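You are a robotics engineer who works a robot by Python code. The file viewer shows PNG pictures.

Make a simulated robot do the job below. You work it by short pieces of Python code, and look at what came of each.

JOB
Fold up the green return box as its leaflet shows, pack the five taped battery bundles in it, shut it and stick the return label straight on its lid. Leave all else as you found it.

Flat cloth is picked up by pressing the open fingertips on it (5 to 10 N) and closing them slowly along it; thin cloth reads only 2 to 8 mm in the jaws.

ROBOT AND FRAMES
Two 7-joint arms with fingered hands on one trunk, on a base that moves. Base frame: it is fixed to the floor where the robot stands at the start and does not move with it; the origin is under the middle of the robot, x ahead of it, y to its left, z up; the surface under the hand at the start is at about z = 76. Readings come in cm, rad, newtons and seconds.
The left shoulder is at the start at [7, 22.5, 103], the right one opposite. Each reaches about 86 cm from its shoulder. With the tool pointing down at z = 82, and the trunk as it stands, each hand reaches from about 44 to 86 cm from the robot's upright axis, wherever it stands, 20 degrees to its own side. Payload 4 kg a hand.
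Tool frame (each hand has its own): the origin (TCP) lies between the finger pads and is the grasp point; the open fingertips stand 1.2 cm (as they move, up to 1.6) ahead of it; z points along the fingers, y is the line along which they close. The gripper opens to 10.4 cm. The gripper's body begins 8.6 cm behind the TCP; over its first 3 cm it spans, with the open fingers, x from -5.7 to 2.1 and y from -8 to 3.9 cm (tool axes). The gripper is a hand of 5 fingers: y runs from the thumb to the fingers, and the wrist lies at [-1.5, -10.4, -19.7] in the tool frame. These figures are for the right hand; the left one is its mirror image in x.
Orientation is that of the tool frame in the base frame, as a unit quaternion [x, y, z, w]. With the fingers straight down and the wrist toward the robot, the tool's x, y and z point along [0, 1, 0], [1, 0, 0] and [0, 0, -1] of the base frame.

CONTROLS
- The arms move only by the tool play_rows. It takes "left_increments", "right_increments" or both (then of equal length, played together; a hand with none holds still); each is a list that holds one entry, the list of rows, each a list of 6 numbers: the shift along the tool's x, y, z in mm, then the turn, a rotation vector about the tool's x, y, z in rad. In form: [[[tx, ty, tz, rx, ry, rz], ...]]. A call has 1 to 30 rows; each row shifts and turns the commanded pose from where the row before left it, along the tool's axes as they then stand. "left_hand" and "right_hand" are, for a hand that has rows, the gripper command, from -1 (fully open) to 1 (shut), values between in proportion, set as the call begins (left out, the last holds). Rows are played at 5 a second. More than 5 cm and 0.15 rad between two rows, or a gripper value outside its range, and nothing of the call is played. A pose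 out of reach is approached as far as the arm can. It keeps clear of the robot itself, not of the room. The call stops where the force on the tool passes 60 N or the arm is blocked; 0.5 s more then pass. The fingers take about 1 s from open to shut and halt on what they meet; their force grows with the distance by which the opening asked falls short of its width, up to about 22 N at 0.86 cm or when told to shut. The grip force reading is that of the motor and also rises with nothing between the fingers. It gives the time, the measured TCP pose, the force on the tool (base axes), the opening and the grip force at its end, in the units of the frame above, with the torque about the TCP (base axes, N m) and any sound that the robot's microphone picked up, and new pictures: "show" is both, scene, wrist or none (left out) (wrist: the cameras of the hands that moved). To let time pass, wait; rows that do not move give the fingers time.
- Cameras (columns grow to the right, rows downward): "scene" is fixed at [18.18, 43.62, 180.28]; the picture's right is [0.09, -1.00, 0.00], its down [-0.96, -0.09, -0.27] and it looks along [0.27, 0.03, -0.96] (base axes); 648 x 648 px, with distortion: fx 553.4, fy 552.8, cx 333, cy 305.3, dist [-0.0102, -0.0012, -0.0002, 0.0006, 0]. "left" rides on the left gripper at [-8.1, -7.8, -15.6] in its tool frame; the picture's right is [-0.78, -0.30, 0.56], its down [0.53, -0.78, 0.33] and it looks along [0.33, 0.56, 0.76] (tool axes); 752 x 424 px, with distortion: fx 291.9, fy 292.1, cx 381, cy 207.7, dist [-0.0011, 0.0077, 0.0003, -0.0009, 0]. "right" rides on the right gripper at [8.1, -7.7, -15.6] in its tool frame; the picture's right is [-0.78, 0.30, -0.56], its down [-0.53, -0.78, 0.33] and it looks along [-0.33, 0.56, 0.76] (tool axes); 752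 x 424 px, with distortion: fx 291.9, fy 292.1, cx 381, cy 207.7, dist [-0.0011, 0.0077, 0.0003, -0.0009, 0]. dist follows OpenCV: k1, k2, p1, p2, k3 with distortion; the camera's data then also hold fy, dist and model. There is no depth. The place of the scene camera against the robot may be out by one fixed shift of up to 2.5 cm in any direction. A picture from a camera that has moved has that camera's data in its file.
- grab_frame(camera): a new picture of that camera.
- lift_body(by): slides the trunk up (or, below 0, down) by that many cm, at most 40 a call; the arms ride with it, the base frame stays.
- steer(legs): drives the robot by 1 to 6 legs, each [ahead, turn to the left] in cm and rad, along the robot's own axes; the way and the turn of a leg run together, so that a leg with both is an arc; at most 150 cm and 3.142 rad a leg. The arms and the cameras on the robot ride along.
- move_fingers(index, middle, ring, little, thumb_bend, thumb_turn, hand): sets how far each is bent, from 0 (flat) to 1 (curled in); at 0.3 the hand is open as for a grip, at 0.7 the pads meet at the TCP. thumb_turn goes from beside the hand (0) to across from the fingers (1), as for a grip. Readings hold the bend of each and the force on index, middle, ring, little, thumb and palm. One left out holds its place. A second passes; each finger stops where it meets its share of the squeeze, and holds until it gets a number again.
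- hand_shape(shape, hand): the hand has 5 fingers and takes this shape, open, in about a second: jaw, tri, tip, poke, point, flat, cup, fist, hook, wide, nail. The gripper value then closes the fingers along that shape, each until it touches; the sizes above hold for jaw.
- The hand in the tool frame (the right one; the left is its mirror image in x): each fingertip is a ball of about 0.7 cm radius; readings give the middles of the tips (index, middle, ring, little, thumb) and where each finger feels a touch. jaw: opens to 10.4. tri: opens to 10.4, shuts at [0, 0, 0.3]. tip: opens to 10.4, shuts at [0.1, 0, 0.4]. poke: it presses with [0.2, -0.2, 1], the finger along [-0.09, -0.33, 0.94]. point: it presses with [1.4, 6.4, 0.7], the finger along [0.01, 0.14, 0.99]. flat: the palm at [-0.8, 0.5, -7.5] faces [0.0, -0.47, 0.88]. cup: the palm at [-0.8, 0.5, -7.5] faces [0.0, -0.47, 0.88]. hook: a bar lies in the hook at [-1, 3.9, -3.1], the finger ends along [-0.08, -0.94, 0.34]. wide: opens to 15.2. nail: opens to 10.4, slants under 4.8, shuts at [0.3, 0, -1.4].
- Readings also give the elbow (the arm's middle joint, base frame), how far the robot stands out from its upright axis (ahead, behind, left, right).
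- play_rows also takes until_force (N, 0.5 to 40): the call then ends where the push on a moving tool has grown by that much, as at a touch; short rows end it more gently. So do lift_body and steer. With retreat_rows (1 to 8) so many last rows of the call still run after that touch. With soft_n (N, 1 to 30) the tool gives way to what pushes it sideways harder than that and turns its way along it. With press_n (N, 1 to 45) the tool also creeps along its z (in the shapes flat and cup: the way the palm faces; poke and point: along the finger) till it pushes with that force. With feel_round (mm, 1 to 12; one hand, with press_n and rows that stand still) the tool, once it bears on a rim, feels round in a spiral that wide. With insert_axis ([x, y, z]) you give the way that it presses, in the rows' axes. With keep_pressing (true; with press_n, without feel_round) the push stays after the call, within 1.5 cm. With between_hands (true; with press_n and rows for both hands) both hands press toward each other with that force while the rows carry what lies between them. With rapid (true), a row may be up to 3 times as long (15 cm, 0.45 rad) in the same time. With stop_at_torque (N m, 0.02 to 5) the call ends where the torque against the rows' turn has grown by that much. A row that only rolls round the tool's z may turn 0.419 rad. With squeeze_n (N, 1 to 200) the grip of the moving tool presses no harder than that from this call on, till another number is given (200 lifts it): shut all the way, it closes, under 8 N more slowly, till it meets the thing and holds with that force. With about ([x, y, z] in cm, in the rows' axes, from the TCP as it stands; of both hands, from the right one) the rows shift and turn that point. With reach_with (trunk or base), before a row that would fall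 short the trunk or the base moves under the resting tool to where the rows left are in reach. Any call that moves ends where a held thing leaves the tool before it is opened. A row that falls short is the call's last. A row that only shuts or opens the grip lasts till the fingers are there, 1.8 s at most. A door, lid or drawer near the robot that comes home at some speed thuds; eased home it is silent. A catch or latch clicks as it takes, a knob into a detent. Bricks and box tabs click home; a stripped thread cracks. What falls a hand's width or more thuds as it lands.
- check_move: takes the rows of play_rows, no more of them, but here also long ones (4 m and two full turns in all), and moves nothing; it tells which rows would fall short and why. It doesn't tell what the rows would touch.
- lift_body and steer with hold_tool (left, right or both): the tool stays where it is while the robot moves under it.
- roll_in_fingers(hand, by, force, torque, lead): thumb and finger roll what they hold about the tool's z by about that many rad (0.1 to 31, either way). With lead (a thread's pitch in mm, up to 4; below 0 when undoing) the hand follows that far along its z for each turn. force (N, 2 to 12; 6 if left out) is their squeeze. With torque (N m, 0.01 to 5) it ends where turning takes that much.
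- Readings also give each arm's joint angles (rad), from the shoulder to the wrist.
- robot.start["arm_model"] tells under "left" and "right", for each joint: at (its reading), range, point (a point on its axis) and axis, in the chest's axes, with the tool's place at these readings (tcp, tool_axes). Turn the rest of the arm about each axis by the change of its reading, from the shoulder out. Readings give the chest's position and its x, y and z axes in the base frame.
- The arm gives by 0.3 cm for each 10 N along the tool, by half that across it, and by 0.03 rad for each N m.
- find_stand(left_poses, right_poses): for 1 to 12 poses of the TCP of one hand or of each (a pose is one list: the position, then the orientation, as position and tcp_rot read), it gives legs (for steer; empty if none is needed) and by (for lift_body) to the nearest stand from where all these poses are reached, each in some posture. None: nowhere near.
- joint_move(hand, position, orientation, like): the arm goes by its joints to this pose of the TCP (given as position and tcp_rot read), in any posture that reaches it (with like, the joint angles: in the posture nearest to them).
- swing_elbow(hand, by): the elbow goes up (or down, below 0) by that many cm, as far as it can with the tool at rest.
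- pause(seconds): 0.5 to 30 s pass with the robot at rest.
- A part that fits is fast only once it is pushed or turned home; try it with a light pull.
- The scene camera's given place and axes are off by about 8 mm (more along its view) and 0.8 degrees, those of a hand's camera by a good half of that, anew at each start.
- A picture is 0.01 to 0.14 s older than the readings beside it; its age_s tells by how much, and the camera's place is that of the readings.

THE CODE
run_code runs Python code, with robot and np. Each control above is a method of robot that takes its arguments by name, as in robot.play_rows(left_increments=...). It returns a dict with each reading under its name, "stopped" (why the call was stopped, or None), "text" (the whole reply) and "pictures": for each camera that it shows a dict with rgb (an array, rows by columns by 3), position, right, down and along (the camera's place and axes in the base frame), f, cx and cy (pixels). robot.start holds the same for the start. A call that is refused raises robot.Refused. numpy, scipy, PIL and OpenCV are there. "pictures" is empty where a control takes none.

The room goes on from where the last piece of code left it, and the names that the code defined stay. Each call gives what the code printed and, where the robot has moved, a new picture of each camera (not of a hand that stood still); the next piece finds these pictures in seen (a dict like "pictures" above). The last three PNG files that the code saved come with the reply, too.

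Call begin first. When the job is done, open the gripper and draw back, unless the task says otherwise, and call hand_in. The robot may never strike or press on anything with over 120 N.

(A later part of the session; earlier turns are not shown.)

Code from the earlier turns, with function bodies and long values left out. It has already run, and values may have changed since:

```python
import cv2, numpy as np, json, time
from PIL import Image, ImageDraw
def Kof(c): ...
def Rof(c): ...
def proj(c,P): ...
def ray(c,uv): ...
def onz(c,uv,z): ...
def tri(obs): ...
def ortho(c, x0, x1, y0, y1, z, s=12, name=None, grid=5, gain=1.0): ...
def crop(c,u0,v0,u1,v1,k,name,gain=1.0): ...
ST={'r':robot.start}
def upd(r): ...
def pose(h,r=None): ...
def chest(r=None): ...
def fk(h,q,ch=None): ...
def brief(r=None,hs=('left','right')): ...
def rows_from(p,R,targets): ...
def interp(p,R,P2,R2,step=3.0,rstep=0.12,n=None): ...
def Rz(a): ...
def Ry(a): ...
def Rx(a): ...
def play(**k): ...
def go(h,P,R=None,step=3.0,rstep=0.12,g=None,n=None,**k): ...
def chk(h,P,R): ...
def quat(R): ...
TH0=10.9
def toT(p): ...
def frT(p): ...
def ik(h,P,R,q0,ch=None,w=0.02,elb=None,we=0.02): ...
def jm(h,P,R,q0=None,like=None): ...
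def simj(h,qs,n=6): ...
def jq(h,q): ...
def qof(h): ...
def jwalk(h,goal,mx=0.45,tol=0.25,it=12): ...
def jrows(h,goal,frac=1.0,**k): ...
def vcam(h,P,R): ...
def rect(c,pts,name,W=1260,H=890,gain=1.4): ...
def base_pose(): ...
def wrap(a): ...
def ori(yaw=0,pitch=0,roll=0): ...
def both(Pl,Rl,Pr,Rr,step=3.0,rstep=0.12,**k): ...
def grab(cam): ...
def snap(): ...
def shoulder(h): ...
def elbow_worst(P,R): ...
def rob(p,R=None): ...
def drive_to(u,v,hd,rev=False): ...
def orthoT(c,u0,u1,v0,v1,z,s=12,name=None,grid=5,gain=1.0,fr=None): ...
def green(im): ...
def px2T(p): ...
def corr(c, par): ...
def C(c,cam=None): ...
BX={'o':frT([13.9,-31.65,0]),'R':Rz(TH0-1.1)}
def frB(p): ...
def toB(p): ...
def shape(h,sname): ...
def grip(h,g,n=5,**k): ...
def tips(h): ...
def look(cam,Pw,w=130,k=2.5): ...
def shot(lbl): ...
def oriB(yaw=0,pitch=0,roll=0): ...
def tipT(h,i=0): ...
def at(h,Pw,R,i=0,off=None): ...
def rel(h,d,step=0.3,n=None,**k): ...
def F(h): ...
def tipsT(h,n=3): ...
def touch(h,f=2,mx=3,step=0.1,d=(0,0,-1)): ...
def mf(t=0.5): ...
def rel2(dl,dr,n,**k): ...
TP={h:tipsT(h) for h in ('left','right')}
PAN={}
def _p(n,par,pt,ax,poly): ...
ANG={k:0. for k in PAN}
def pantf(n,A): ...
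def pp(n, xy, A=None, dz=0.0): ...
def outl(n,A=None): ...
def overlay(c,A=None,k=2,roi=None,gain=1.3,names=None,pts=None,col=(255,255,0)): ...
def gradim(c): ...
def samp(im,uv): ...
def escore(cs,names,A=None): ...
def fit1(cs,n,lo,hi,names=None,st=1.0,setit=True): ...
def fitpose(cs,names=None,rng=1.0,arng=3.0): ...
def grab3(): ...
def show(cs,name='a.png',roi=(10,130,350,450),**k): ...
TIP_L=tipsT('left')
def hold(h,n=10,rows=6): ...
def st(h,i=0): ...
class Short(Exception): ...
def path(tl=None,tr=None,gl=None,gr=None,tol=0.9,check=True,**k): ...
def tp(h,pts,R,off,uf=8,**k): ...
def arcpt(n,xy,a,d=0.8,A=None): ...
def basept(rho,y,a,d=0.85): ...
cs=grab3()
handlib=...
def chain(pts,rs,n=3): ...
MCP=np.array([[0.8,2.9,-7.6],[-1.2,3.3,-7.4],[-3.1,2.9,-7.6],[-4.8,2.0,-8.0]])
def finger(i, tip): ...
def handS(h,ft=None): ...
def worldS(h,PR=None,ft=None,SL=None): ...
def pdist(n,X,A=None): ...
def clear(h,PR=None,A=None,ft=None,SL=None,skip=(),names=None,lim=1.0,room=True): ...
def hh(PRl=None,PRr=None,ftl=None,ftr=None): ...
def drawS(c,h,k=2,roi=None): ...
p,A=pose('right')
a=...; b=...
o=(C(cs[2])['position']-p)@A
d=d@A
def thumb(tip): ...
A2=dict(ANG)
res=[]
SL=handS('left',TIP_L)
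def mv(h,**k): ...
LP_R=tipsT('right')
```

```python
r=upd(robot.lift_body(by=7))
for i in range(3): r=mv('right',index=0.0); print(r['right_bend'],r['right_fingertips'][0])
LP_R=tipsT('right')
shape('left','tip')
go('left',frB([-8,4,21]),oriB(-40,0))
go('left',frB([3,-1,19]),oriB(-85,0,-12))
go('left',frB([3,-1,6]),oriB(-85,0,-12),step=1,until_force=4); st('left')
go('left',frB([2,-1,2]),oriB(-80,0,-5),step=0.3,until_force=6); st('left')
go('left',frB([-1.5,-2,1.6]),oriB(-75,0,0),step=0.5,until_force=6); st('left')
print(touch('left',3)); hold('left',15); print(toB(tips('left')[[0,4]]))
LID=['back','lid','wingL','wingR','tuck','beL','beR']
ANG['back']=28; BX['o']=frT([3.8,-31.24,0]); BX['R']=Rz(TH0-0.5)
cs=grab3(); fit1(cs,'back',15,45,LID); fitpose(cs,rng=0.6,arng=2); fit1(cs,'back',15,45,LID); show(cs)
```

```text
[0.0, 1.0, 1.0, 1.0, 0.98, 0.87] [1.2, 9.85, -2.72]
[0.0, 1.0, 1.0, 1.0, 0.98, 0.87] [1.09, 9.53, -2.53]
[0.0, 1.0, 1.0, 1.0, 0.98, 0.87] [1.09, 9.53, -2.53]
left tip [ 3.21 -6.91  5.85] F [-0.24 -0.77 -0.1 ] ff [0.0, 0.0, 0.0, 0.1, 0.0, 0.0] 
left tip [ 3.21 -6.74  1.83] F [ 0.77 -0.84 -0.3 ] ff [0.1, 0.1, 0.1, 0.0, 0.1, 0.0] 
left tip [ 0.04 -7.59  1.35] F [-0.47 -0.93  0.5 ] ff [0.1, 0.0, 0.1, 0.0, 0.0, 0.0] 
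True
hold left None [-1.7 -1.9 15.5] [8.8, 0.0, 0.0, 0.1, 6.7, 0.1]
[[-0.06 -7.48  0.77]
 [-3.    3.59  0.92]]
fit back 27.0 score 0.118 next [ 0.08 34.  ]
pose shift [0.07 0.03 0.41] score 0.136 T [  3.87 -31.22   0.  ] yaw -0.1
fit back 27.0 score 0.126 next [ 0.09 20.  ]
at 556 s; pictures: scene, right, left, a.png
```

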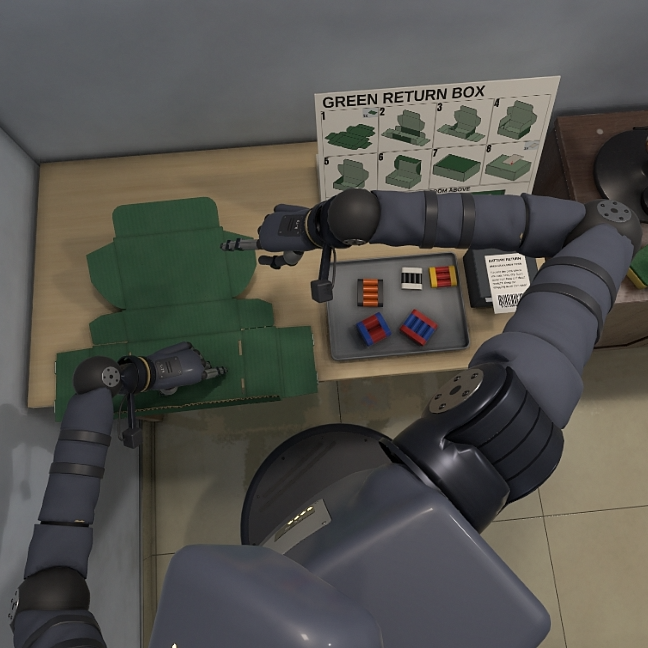

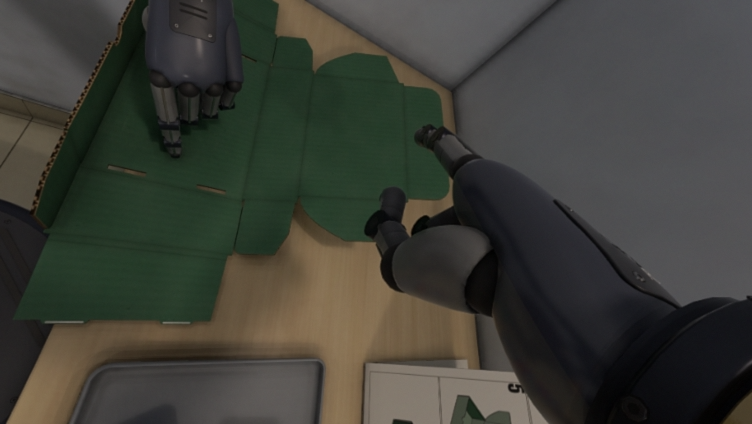

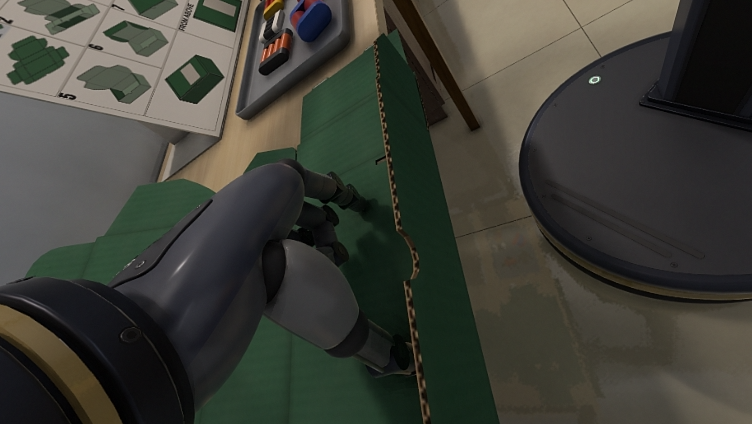

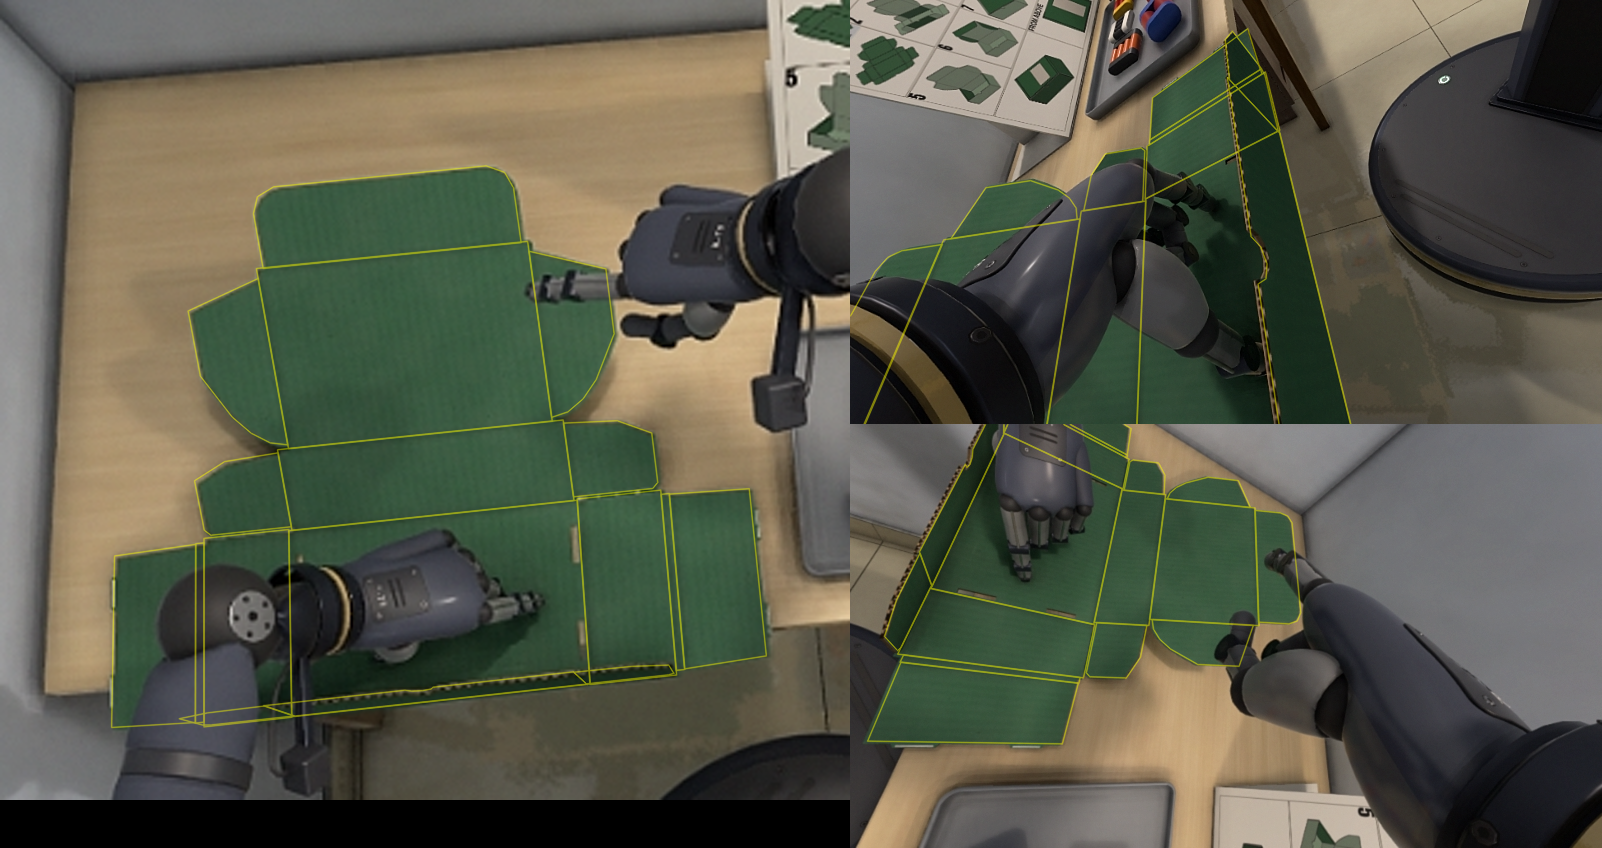

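```python
A2=dict(ANG); A2['back']=98; A2['lid']=10
SL=handS('left')
for x in (0,1,2):
    for yaw,roll in ((-75,0),(-75,12),(-60,12),(-60,22),(-45,20)):
        print(x,yaw,roll,clear('left',(frB([x,-2,1.2]),oriB(yaw,0,roll)),A2,SL=SL,names=['front','feL','back','lid','tuck','wingL','beL'],lim=2,room=False))
Rr=oriB(75,0)
for a,q in [(27,(21,-18.5,3.5)),(27,(21,-12.5,3.5))]+[(a,arcpt('back',(0,0),a)*0+pp('wingR',(20.5,-12.5),dict(ANG,back=a),dz=-(2.6 if a<50 else 1.8))) for a in (30,45,60,75,90,100)]:
    print(a,q,clear('right',at('right',frB(q),Rr,off=LP_R[0]),dict(ANG,back=a),lim=1.5))
```

```text
0 -75 0 {'back': (0.5, 'little'), 'lid': (-1.2, 'wrist'), 'tuck': (-1.8, 'wrist'), 'wingL': (-0.3, 'wrist')}
0 -75 12 {'back': (1.7, 'little'), 'lid': (0.4, 'little')}
0 -60 12 {'front': (1.9, 'thumb'), 'back': (1.7, 'little'), 'lid': (0.2, 'little')}
0 -60 22 {'front': (1.1, 'thumb'), 'lid': (1.4, 'little')}
0 -45 20 {'front': (0.7, 'thumb'), 'lid': (1.0, 'little')}
1 -75 0 {'back': (-0.5, 'little'), 'lid': (-2.1, 'wrist'), 'tuck': (-2.8, 'wrist'), 'wingL': (-1.0, 'wrist')}
1 -75 12 {'back': (0.7, 'little'), 'lid': (-0.6, 'little'), 'tuck': (1.1, 'wrist')}
1 -60 12 {'back': (0.7, 'little'), 'lid': (-0.7, 'little')}
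1 -60 22 {'back': (1.4, 'little'), 'lid': (0.5, 'little')}
1 -45 20 {'front': (1.7, 'thumb'), 'back': (1.3, 'indextip'), 'lid': (0.1, 'little')}
2 -75 0 {'back': (-1.1, 'little'), 'lid': (-3.0, 'wrist'), 'tuck': (-3.7, 'wrist'), 'wingL': (-1.7, 'wrist')}
2 -75 12 {'back': (-0.3, 'little'), 'lid': (-1.4, 'palm'), 'tuck': (0.1, 'wrist'), 'wingL': (1.8, 'wrist')}
2 -60 12 {'back': (-0.3, 'little'), 'lid': (-1.5, 'palm')}
2 -60 22 {'back': (0.4, 'little'), 'lid': (-0.5, 'little')}
2 -45 20 {'back': (0.3, 'indextip'), 'lid': (-0.9, 'little')}
27 (21, -18.5, 3.5) {'tray': (1.0, 'thumb')}
27 (21, -12.5, 3.5) {'wingR': (-1.0, 'index')}
30 [ 20.02 -12.5    4.55] {'wingR': (-0.9, 'index')}
45 [ 18.44 -12.5    7.72] {'wingR': (-1.1, 'index')}
60 [ 15.41 -12.5   10.77] {'wingR': (-0.9, 'index')}
75 [ 12.38 -12.5   12.53] {'wingR': (-0.7, 'index')}
90 [  9.   -12.5   13.45] {'wingR': (-0.1, 'index')}
100 [  6.66 -12.5   13.56] {'wingR': (0.5, 'index')}
at 556 s; pictures: none, as the robot has not moved
```

```python
rel('left',[0,0,0.9],step=0.3)
Rl=oriB(-65,0,18)
go('left',frB([0.8,-2,1.9]),Rl,step=0.5,rstep=0.06); print(touch('left',3)); hold('left',16); print(toB(tips('left')[[0,4]]))
tp('right',[(22.5,-19,12),(22.5,-19,3.6)],Rr,LP_R[0],step=2,uf=None)
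tp('right',[(22.5,-12.5,3.4)],Rr,LP_R[0],step=1,uf=3); st('right')
def wpt(a,d): return pp('wingR',(21,-12.5),dict(ANG,back=a),dz=-d)
for a0,d in ((35,2.6),(50,2.4),(65,2.0),(80,1.5),(95,1.1)):
    tp('right',[wpt(a0-7,d),wpt(a0,d)],Rr,LP_R[0],step=0.6,uf=5); st('right')
cs=grab3(); fit1(cs,'back',70,110,['back','beL','beR']); fit1(cs,'lid',-10,30,['lid','tuck','wingL']); show(cs)
```

```text
True
hold left None [-3.7 -2.6 17.1] [9.9, 0.0, 0.0, 0.0, 6.6, 0.0]
[[ 3.48 -7.05  0.99]
 [-1.35  3.41  1.  ]]
right tip [ 22.51 -12.39   3.47] F [-1.03 -1.13 -0.4 ] ff [0.4, 0.0, 0.0, 0.0, 0.0, 0.1] 
right tip [ 19.82 -12.3    5.67] F [ 1.47 -1.91  0.1 ] ff [1.3, 0.0, 0.0, 0.0, 0.1, 0.0] 
right tip [ 17.61 -11.93  10.19] F [ 0.24 -2.49  0.2 ] ff [1.8, 0.0, 0.0, 0.1, 0.0, 0.0] 
right tip [ 14.06 -11.54  12.53] F [ 1.81 -0.14 -1.6 ] ff [1.6, 0.0, 0.0, 0.0, 0.0, 0.0] 
right tip [ 10.43 -12.71  13.11] F [ 1.71 -0.12  0.8 ] ff [1.1, 0.0, 0.1, 0.1, 0.0, 0.0] 
right tip [  7.23 -12.48  13.7 ] F [ 1.55 -0.4   0.  ] ff [0.8, 0.1, 0.1, 0.0, 0.0, 0.0] 
fit back 102.0 score 0.178 next [  0.18 109.  ]
fit lid 2.0 score 0.113 next [0.08 9.  ]
at 587 s; pictures: scene, right, left, a.png
```

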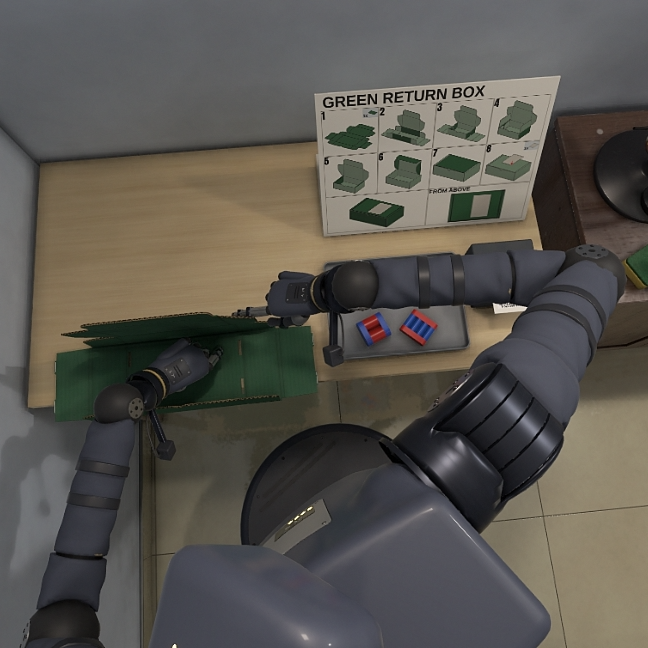

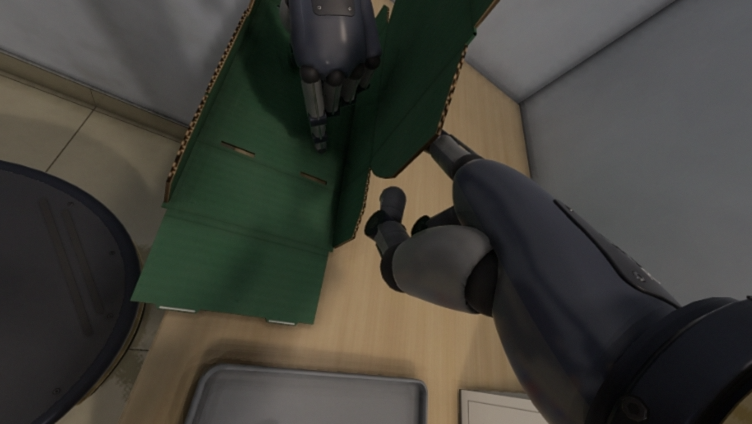

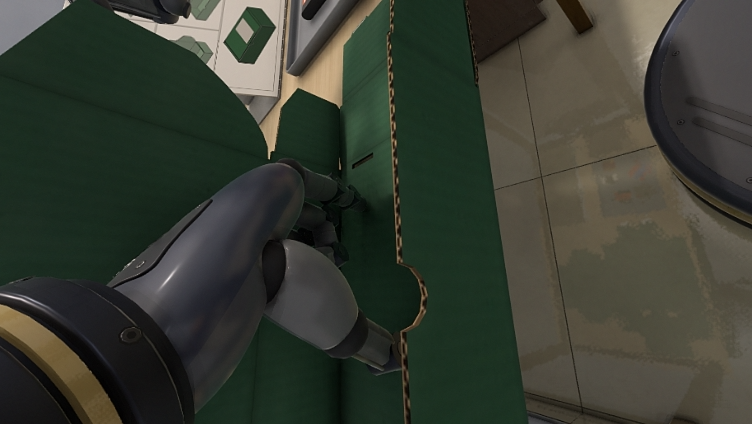

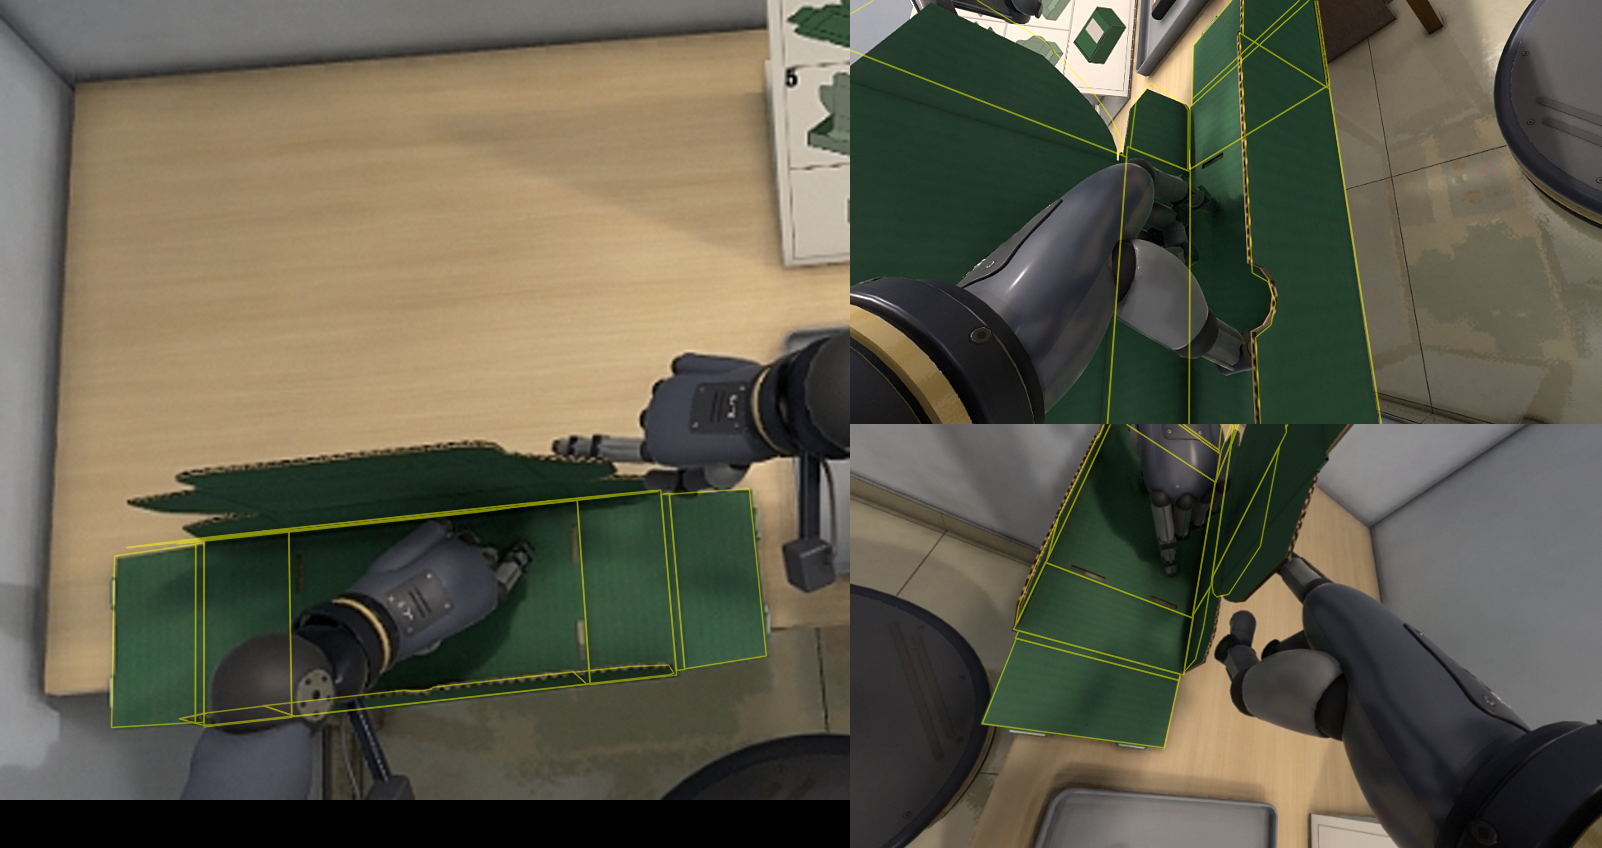

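```python
def freeedges(n):
    par,pt,ax,poly=PAN[n]; out=[]
    hs=[(PAN[k][1],PAN[k][2]) for k in PAN if (PAN[k][0]==n or k==n) and PAN[k][0]]
    for i in range(len(poly)):
        a,b=poly[i],poly[(i+1)%len(poly)]
        if not any(np.linalg.norm(np.cross(a-p,x))<0.12 and np.linalg.norm(np.cross(b-p,x))<0.12 for p,x in hs): out.append(i)
    return out
FE={n:freeedges(n) for n in PAN}
def escore(cs,names,A=None):
    Pa=[];Pb=[]
    for n in names:
        o=outl(n,A)
        for i in (FE[n] if n!='base' else range(4)):
            a,b=o[i],o[(i+1)%len(o)]
            m=max(1,int(np.linalg.norm(b-a)/0.35)); t=(np.arange(m)[:,None]+.5)/m
            Pa.append(a+(b-a)*t); Pb.append(a+(b-a)*(t+.02))
    Pa=frB(np.vstack(Pa)); Pb=frB(np.vstack(Pb)); sc=0
    for c in cs:
        if 'cc' not in c: c['cc']=C(c)
        cc=c['cc']; gx,gy=gradim(c); ua=proj(cc,Pa); d=proj(cc,Pb)-ua; d/=np.linalg.norm(d,axis=1,keepdims=True)+1e-9
        g=np.linalg.norm(samp(gx,ua)*d[:,1:]-samp(gy,ua)*d[:,:1],axis=1)
        key=np.round(np.clip(ua,-10,800)/1.6).astype(int)@[1,1000]; _,inv,cnt=np.unique(key,return_inverse=True,return_counts=True)
        sc+=(np.minimum(g,0.12)*samp(c['gm'],ua)/cnt[inv]).sum()
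    return sc/len(Pa)
def fit2(cs,n1,r1,n2,r2,names,st=2):
    A=dict(ANG); res=[]
    for a in np.arange(r1[0],r1[1]+.1,st):
        for b in np.arange(r2[0],r2[1]+.1,st):
            A[n1]=a;A[n2]=b; res.append((escore(cs,names,A),a,b))
    s_,a,b=max(res); ANG[n1]=float(a); ANG[n2]=float(b); print('fit2',n1,a,n2,b,'%.3f'%s_)
fit2(cs,'back',(66,100),'lid',(-4,24),['back','beL','beR','lid','tuck','wingL']); fit1(cs,'wingR',-5,40)
tp('right',[wpt(a0,2.0) for a0 in (85,70,55)]+[wpt(50,2.5)+[0,-7,0]],Rr,LP_R[0],step=1,uf=None)
rel('right',[0,0,8],step=2)
cs=grab3(); ANG['wingR']=0; fit2(cs,'back',(40,70),'lid',(-6,14),['back','beL','beR','lid','tuck','wingL']); fit1(cs,'wingR',-10,30); show(cs)
```

```text
fit2 back 92.0 lid 4.0 0.128
fit wingR 9.0 score 0.194 next [0.1 2. ]
fit2 back 62.0 lid 0.0 0.141
fit wingR -1.0 score 0.275 next [0.17 6.  ]
at 596 s; pictures: scene, right, a.png
```

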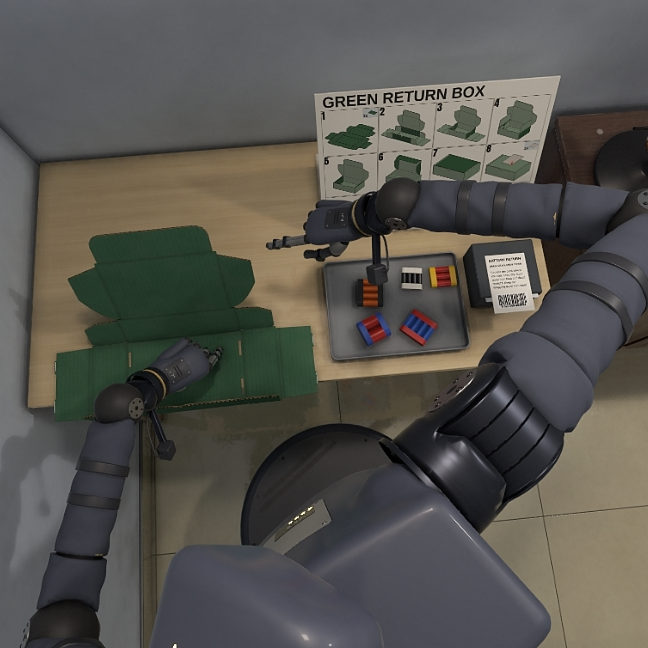

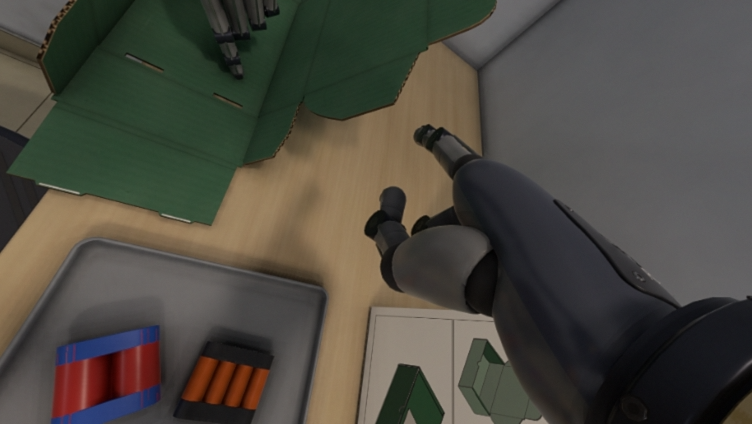

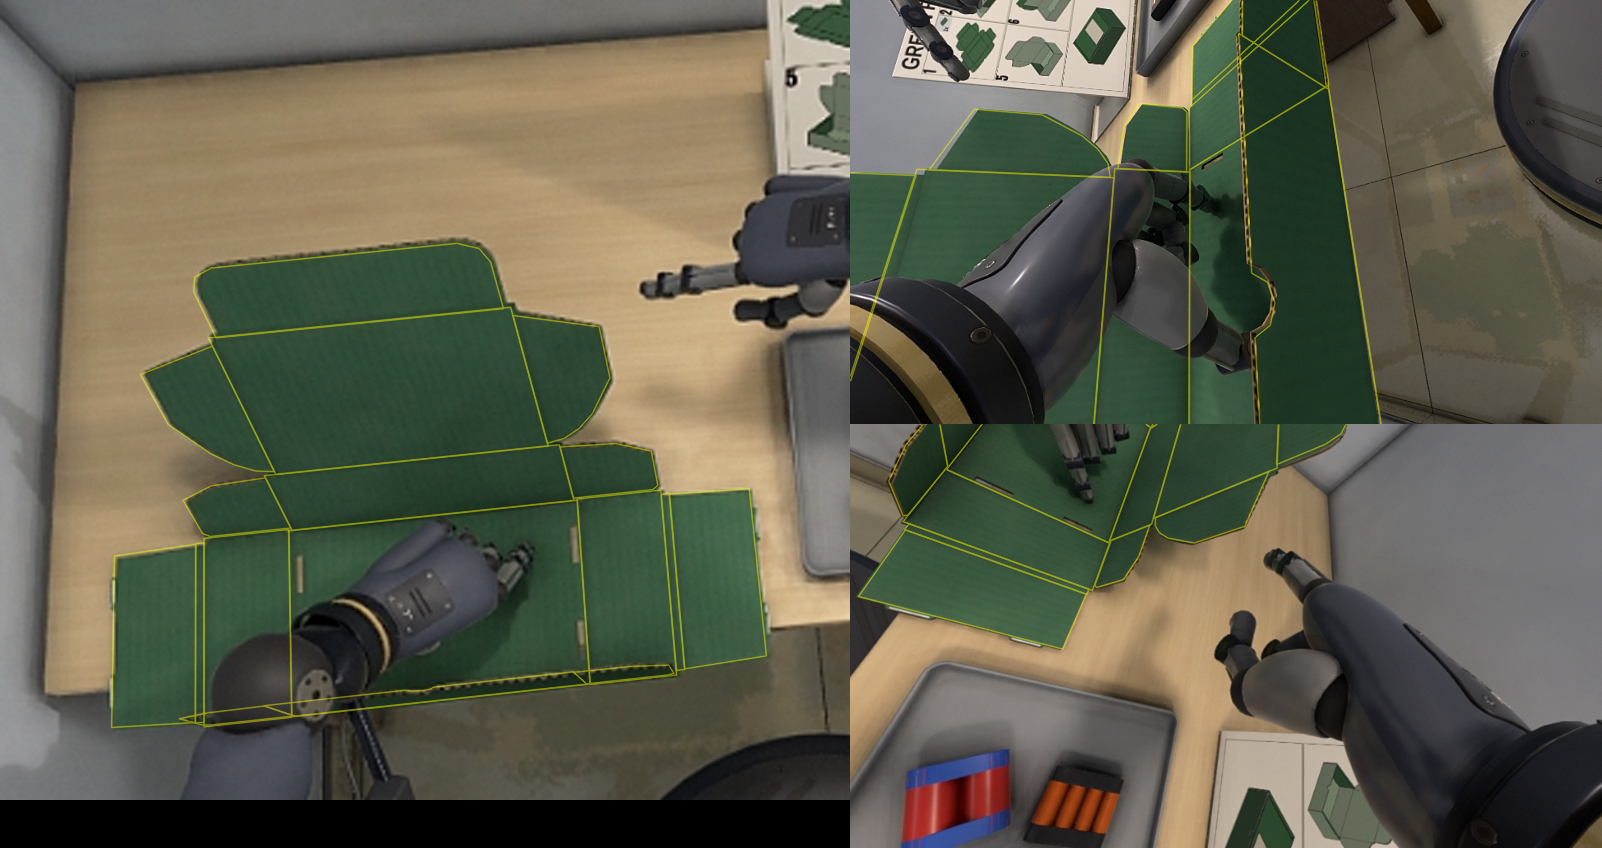

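```python
A2=dict(ANG,back=125,lid=4,front=93)
SL=handS('left',TP['left']); res=[]
for yaw in (-40,-25,-10,5):
    for pit in (-20,-10,0,10):
        for roll in (-15,0,15):
          for x in (-2,-1,0,1,2):
            R=oriB(yaw,pit,roll)
            c=clear('left',at('left',frB([x,-4,0.9]),R,off=TP['left'][0]),A2,SL=SL,names=['front','feL','back','lid','tuck','wingL','beL'],lim=20,room=False)
            res.append((min(v[0] for v in c.values()),yaw,pit,roll,x,sorted(c.items(),key=lambda t:t[1][0])[:2]))
for t in sorted(res,key=lambda t:-t[0])[:8]: print(t)
```

```text
(-0.0, -25, 10, -15, 2, [('front', (-0.0, 'thumb')), ('lid', (0.1, 'palm'))])
(-0.1, -10, 0, -15, 2, [('tuck', (-0.1, 'wrist')), ('front', (-0.0, 'thumb'))])
(-0.3, -40, 10, -15, 0, [('front', (-0.3, 'thumb')), ('lid', (-0.3, 'palm'))])
(-0.3, 5, 0, 0, 2, [('front', (-0.3, 'thumb')), ('lid', (0.4, 'palm'))])
(-0.3, 5, 0, 15, 2, [('front', (-0.3, 'thumb')), ('lid', (-0.1, 'palm'))])
(-0.4, -10, 0, 0, 2, [('lid', (-0.4, 'palm')), ('front', (-0.2, 'thumb'))])
(-0.6, -25, 10, 0, 2, [('front', (-0.6, 'thumb')), ('lid', (-0.1, 'palm'))])
(-0.6, 5, 0, -15, 2, [('front', (-0.6, 'thumb')), ('lid', (0.9, 'palm'))])
at 596 s; pictures: none, as the robot has not moved
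```

```python
def mir(ft): ft=np.array(ft,float).copy(); ft[:,0]*=-1; return ft
F4=np.array([[0.85,7.3,-0.2],[-1.15,7.6,0.18],[-2.9,7.4,-0.6],[-4.6,6.5,-2.5],[10.7,-4.6,-9]])
SL=handS('left',mir(F4)); res=[]
for yaw in (-25,-10,5):
    for pit in (-20,-10,0,10):
          for x in (-2,-1,0,1,2):
            R=oriB(yaw,pit,0)
            c=clear('left',at('left',frB([x,-3,0.9]),R,off=mir(F4)[1]),A2,SL=SL,names=['front','feL','back','lid','tuck','wingL','beL'],lim=20,room=False)
            res.append((min(v[0] for v in c.values()),yaw,pit,x,sorted(c.items(),key=lambda t:t[1][0])[:2]))
for t in sorted(res,key=lambda t:-t[0])[:8]: print(t)
```

```text
(1.8, 5, 0, 1, [('front', (1.8, 'palm')), ('lid', (1.9, 'palm'))])
(1.5, -10, 0, 0, [('front', (1.5, 'palm')), ('lid', (2.1, 'little'))])
(1.5, 5, 0, 0, [('front', (1.5, 'palm')), ('lid', (2.7, 'palm'))])
(1.4, 5, -10, -2, [('tuck', (1.4, 'wrist')), ('front', (1.5, 'index'))])
(1.3, -25, 0, 0, [('lid', (1.3, 'little')), ('front', (1.4, 'index'))])
(1.3, -10, 0, 1, [('lid', (1.3, 'little')), ('front', (1.8, 'palm'))])
(1.1, -10, -10, -2, [('front', (1.1, 'index')), ('tuck', (1.2, 'wrist'))])
(1.1, 5, 0, 2, [('lid', (1.1, 'palm')), ('tuck', (1.5, 'wrist'))])
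at 596 s; pictures: none, as the robot has not moved
```

```python
def setf(h,n=3,**k):
    for i in range(n):
        r=mv(h,**k); b=r[h+'_bend']
        nm=['index','middle','ring','little','thumb_bend','thumb_turn']
        if all(abs(b[nm.index(q)]-v)<0.04 for q,v in k.items()): break
    print(h,'bend',b)
rel('left',[0,0,2],step=0.4); rel('left',[0,0,10],step=2)
go('left',frB([-7,2,14]),oriB(0,0))
setf('left',n=5,index=.22,middle=.24,ring=.2,little=.2,thumb_bend=0.,thumb_turn=0.)
F4L=tipsT('left'); print(F4L)
Rl=oriB(0,0)
tp('left',[(0.5,-1,9),(0.5,-1,1.8)],Rl,F4L[1],step=1.5,uf=4); print(touch('left',3)); hold('left',14); print(toB(tips('left')))
cs=grab3(); fitpose(cs,rng=0.4,arng=1.5)
for a0 in (62,80,100,123):
    print(a0,clear('right',at('right',frB(wpt(a0,1.2)),Rr,off=LP_R[0]),dict(ANG,back=a0),lim=1.5),hh(None,at('right',frB(wpt(a0,1.2)),Rr,off=LP_R[0])))
print(clear('left',A=dict(ANG,back=125,lid=4),lim=3))
```

```text
elbow swung to [-32.93 -28.17  21.41]
left bend [0.22, 0.24, 0.2, 0.19, 0.04, 0.0]
[[ -0.69   6.99  -0.18]
 [  1.21   6.93   0.19]
 [  2.92   7.44  -0.49]
 [  4.55   6.43  -2.3 ]
 [-10.65  -4.55  -8.86]]
True
hold left None [-1.7 -0.4 11.2] [0.1, 10.3, 0.0, 0.1, 0.0, 0.1]
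[[  0.81  -2.98   1.16]
 [  0.9   -1.21   1.03]
 [  1.25   0.62   1.49]
 [  0.19   2.25   3.27]
 [-11.   -12.96   9.44]]
pose shift [ 0.04 -0.08  0.05] score 0.144 T [  3.9 -31.3   0. ] yaw -0.0
62 {'wingR': (-1.0, 'index')} (17.5, 'index', 'indextip')
80 {'wingR': (-1.1, 'index')} (15.4, 'index', 'indextip')
100 {'wingR': (-0.1, 'index')} (12.5, 'index', 'indextip')
123 {'wingR': (0.2, 'indextip')} (9.1, 'index', 'indextip')
{'base': (0.0, 'middletip'), 'front': (1.6, 'thumb'), 'back': (2.1, 'middle'), 'lid': (1.5, 'middle'), 'tuck': (2.8, 'wrist'), 'table': (0.3, 'middletip')}
at 624 s; pictures: scene, left
```

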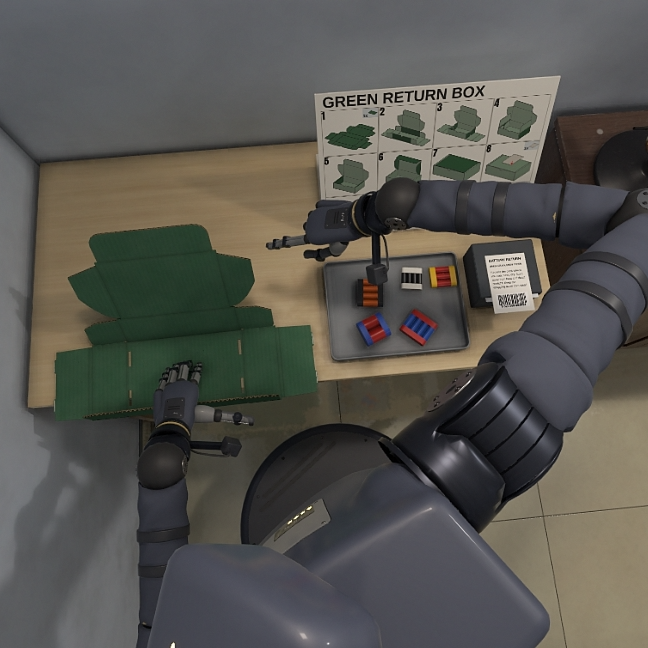

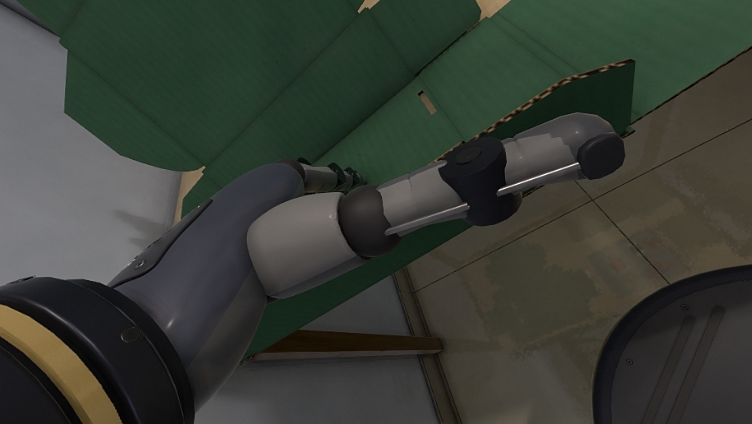

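```python
def wpt(a,d,y=-11.8): return pp('wingR',(21,y),dict(ANG,back=a,lid=0,wingR=0),dz=-d)
tp('right',[wpt(58,2.5)+[0,-7,0],wpt(58,2.5)],Rr,LP_R[0],step=1.5,uf=4)
tp('right',[wpt(a0,2.0) for a0 in (66,74,82)]+[wpt(a0,1.2) for a0 in (90,98,106)],Rr,LP_R[0],step=0.7,uf=5); st('right')
tp('right',[wpt(a0,0.9) for a0 in (112,118,125)],Rr,LP_R[0],step=0.5,uf=4); st('right')
upd(robot.pause(seconds=1.5))
cs=grab3(); fit2(cs,'back',(108,130),'lid',(-2,12),['back','beL','beR','lid','tuck','wingL']); show(cs,'b.png')
tp('right',[wpt(a0,1.2) for a0 in (115,105,95,85,80)]+[wpt(80,1.5)+[0,-8,2]],Rr,LP_R[0],step=1,uf=None)
cs=grab3(); fit2(cs,'back',(76,104),'lid',(-4,10),['back','beL','beR','lid','tuck','wingL'],st=1); show(cs)
```

```text
right tip [  5.25 -11.74  13.83] F [ 0.56 -0.82  0.9 ] ff [0.7, 0.1, 0.0, 0.0, 0.0, 0.0] 
right tip [  0.44 -11.21  12.83] F [1.23 0.58 0.7 ] ff [1.3, 0.1, 0.0, 0.0, 0.1, 0.0] 
fit2 back 118.0 lid 8.0 0.141
fit2 back 89.0 lid 1.0 0.144
at 646 s; pictures: scene, right, b.png, a.png
```

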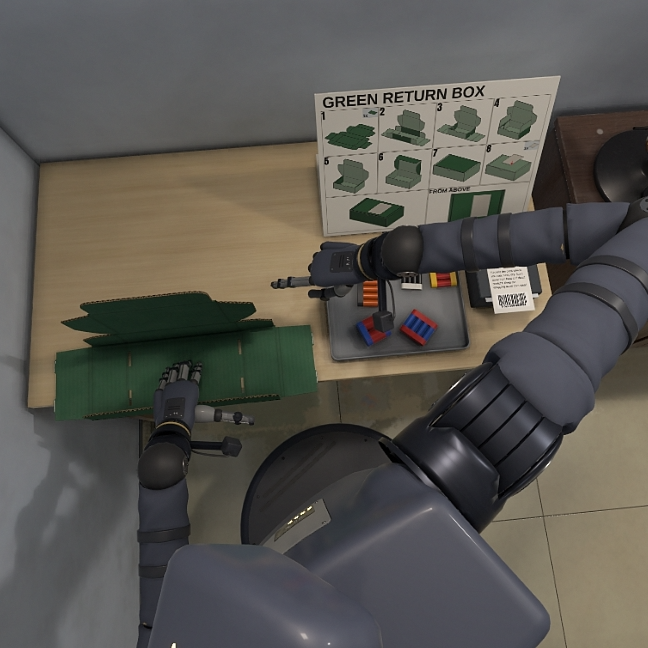

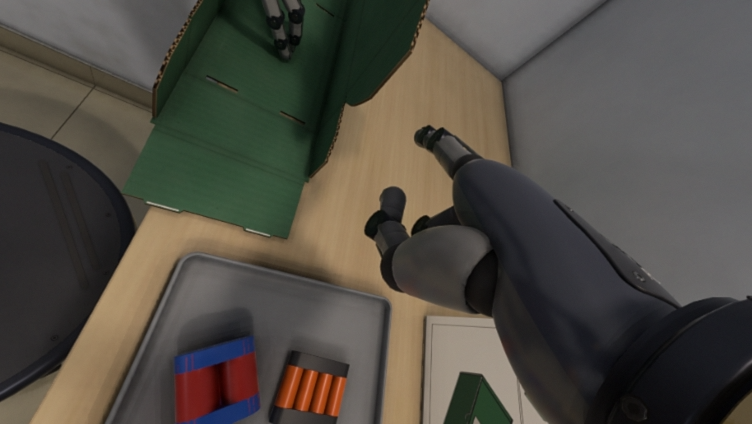

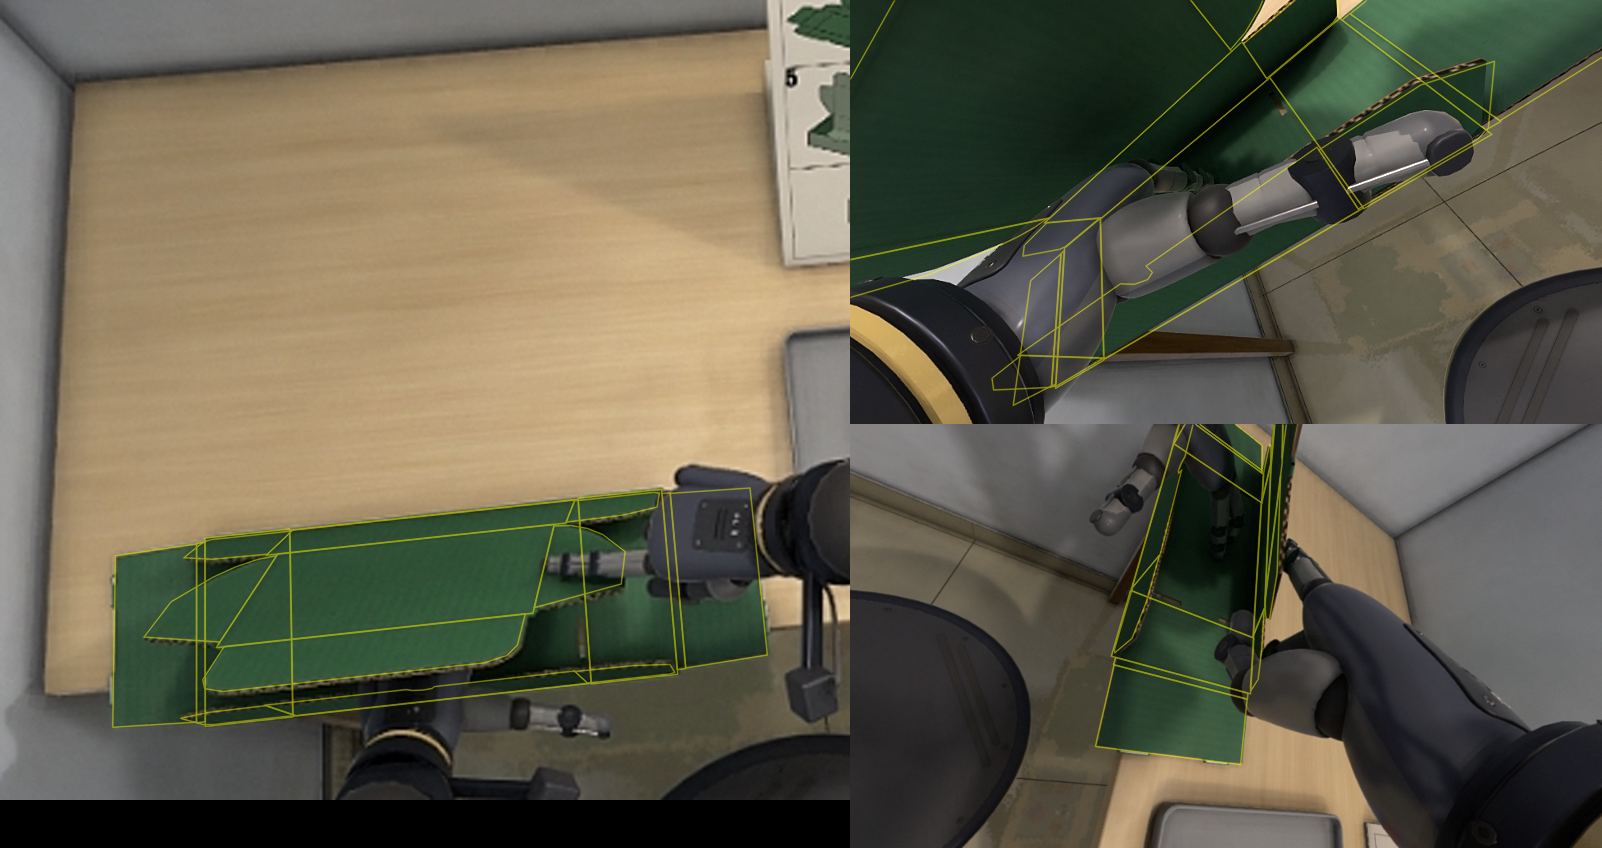

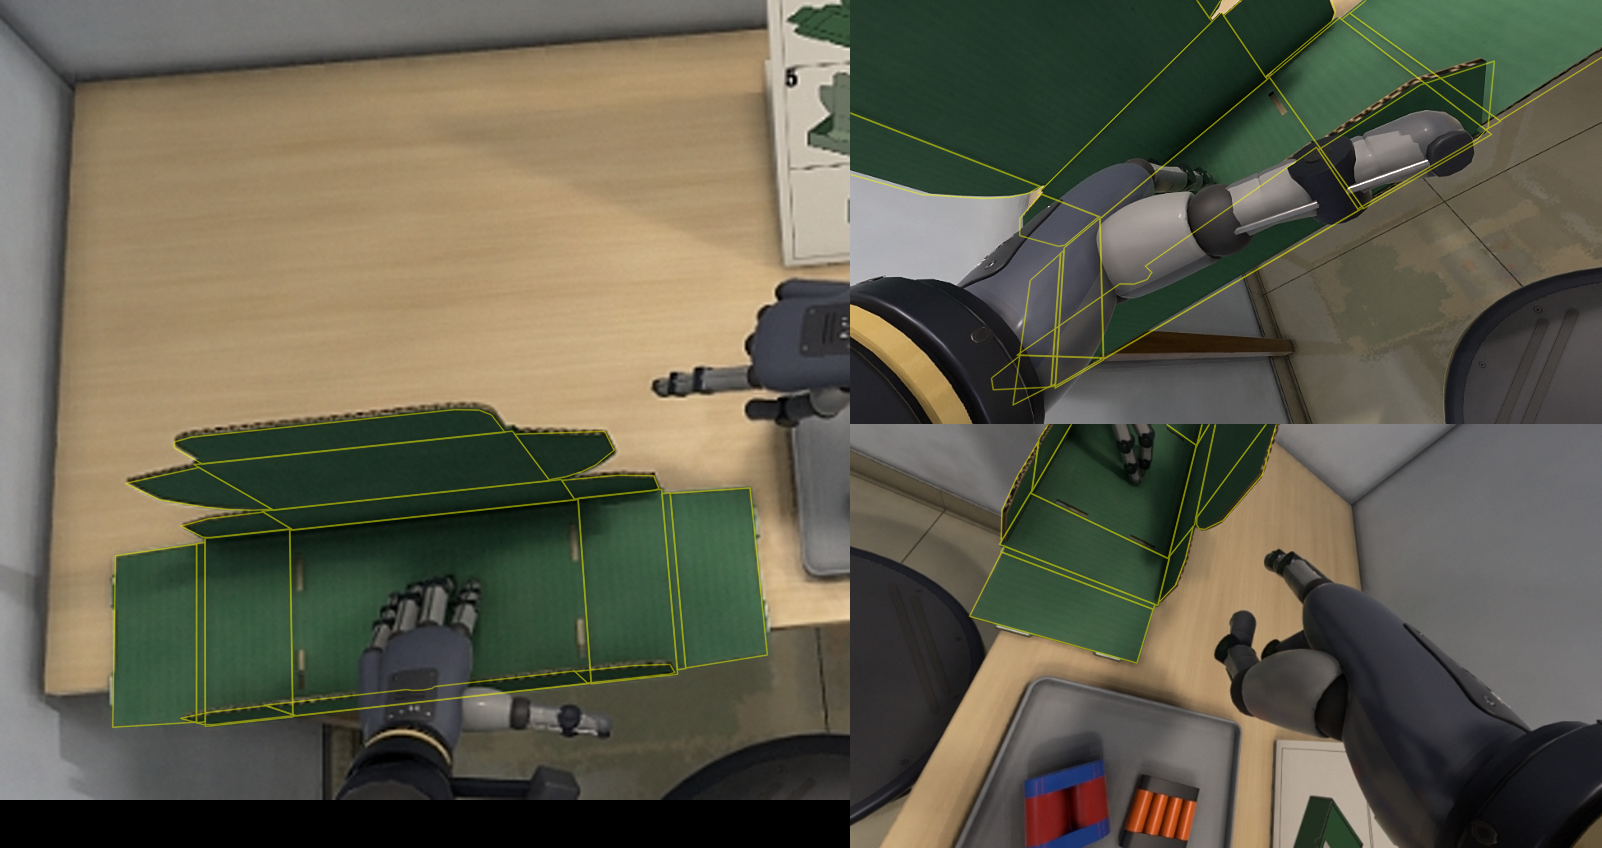

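```python
def wpt(a,d,y=-11.5,x=18): return pp('wingR',(x,y),dict(ANG,back=a,lid=0,wingR=0),dz=-d)
tp('right',[wpt(80,1.5)+[0,-7,0],wpt(80,1.5)],Rr,LP_R[0],step=1.5,uf=4)
tp('right',[wpt(a0,0.9) for a0 in (90,100,110,118,124,129)],Rr,LP_R[0],step=0.6,uf=6); st('right')
upd(robot.pause(seconds=1.5))
tp('right',[wpt(a0,1.2) for a0 in (115,105,95,85,80)]+[wpt(80,1.5)+[0,-8,2]],Rr,LP_R[0],step=1,uf=None)
cs=grab3(); fit2(cs,'back',(84,100),'lid',(-4,8),['back','beL','beR','lid','tuck','wingL'],st=1); fit1(cs,'front',80,100,['front','feL','feR'])
def earpt(n,a,r=5.0,z=2.8,d=0.85):
    sg=1 if n[-1]=='L' else -1; fb=1 if n[0]=='b' else -1
    return pp(n,(fb*(7.2+z-0.15),sg*(11.05+r)),dict(ANG,**{n:a}),dz=-d)
def plan_ear(h,n,yaws,pit,off,amax=120,ft=None,**k):
    angs=list(np.linspace(0,amax,9)); pts=[earpt(n,a,**k) for a in angs]; Rs=[oriB(y,pit) for y in np.linspace(*yaws,9)]
    for a,q,R in list(zip(angs,pts,Rs))[::2]:
        PR=at(h,frB(q),R,off=off)
        print(n,round(a),q,clear(h,PR,dict(ANG,**{n:a}),ft=ft,skip=('indextip',),lim=1.0),hh(PR,None,ftl=ft) if h=='left' else hh(None,PR,ftr=ft))
    return pts,Rs
pb=plan_ear('right','beR',(95,70),-12,LP_R[0])
pf=plan_ear('right','feR',(55,80),-12,LP_R[0])
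```

```text
right tip [  1.88 -11.74   8.61] F [ 1.46 -1.4   0.9 ] ff [1.6, 0.0, 0.0, 0.1, 0.0, 0.0] 
fit2 back 97.0 lid 2.0 0.126
fit front 93.0 score 0.124 next [ 0.09 86.  ]
beR 0 [  7.72 -16.05   2.88] {'beR': (-0.0, 'index')} (13.4, 'index', 'indextip')
beR 30 [  5.13 -15.81   2.57] {'beR': (0.1, 'index')} (12.1, 'index', 'indextip')
beR 60 [  3.   -14.29   2.3 ] {'beR': (0.2, 'index')} (10.0, 'index', 'indextip')
beR 90 [  1.91 -11.9    2.17] {'beR': (0.2, 'index')} (7.4, 'index', 'indextip')
beR 120 [ 2.16 -9.29  2.2 ] {'beR': (0.2, 'index'), 'wingR': (0.9, 'palm')} (4.9, 'index', 'indextip')
feR 0 [ -7.91 -16.05   2.84] {'feR': (0.2, 'index')} (4.3, 'thumbtip', 'index')
feR 30 [ -5.3  -15.81   2.7 ] {'feR': (0.3, 'index')} (5.8, 'thumbtip', 'index')
feR 60 [ -3.16 -14.29   2.59] {'feR': (0.3, 'index')} (6.7, 'thumbtip', 'index')
feR 90 [ -2.07 -11.9    2.53] {'feR': (0.2, 'index')} (7.0, 'thumbtip', 'index')
feR 120 [-2.31 -9.29  2.55] {'feR': (0.1, 'index')} (5.1, 'index', 'indextip')
at 661 s; pictures: scene, right
```

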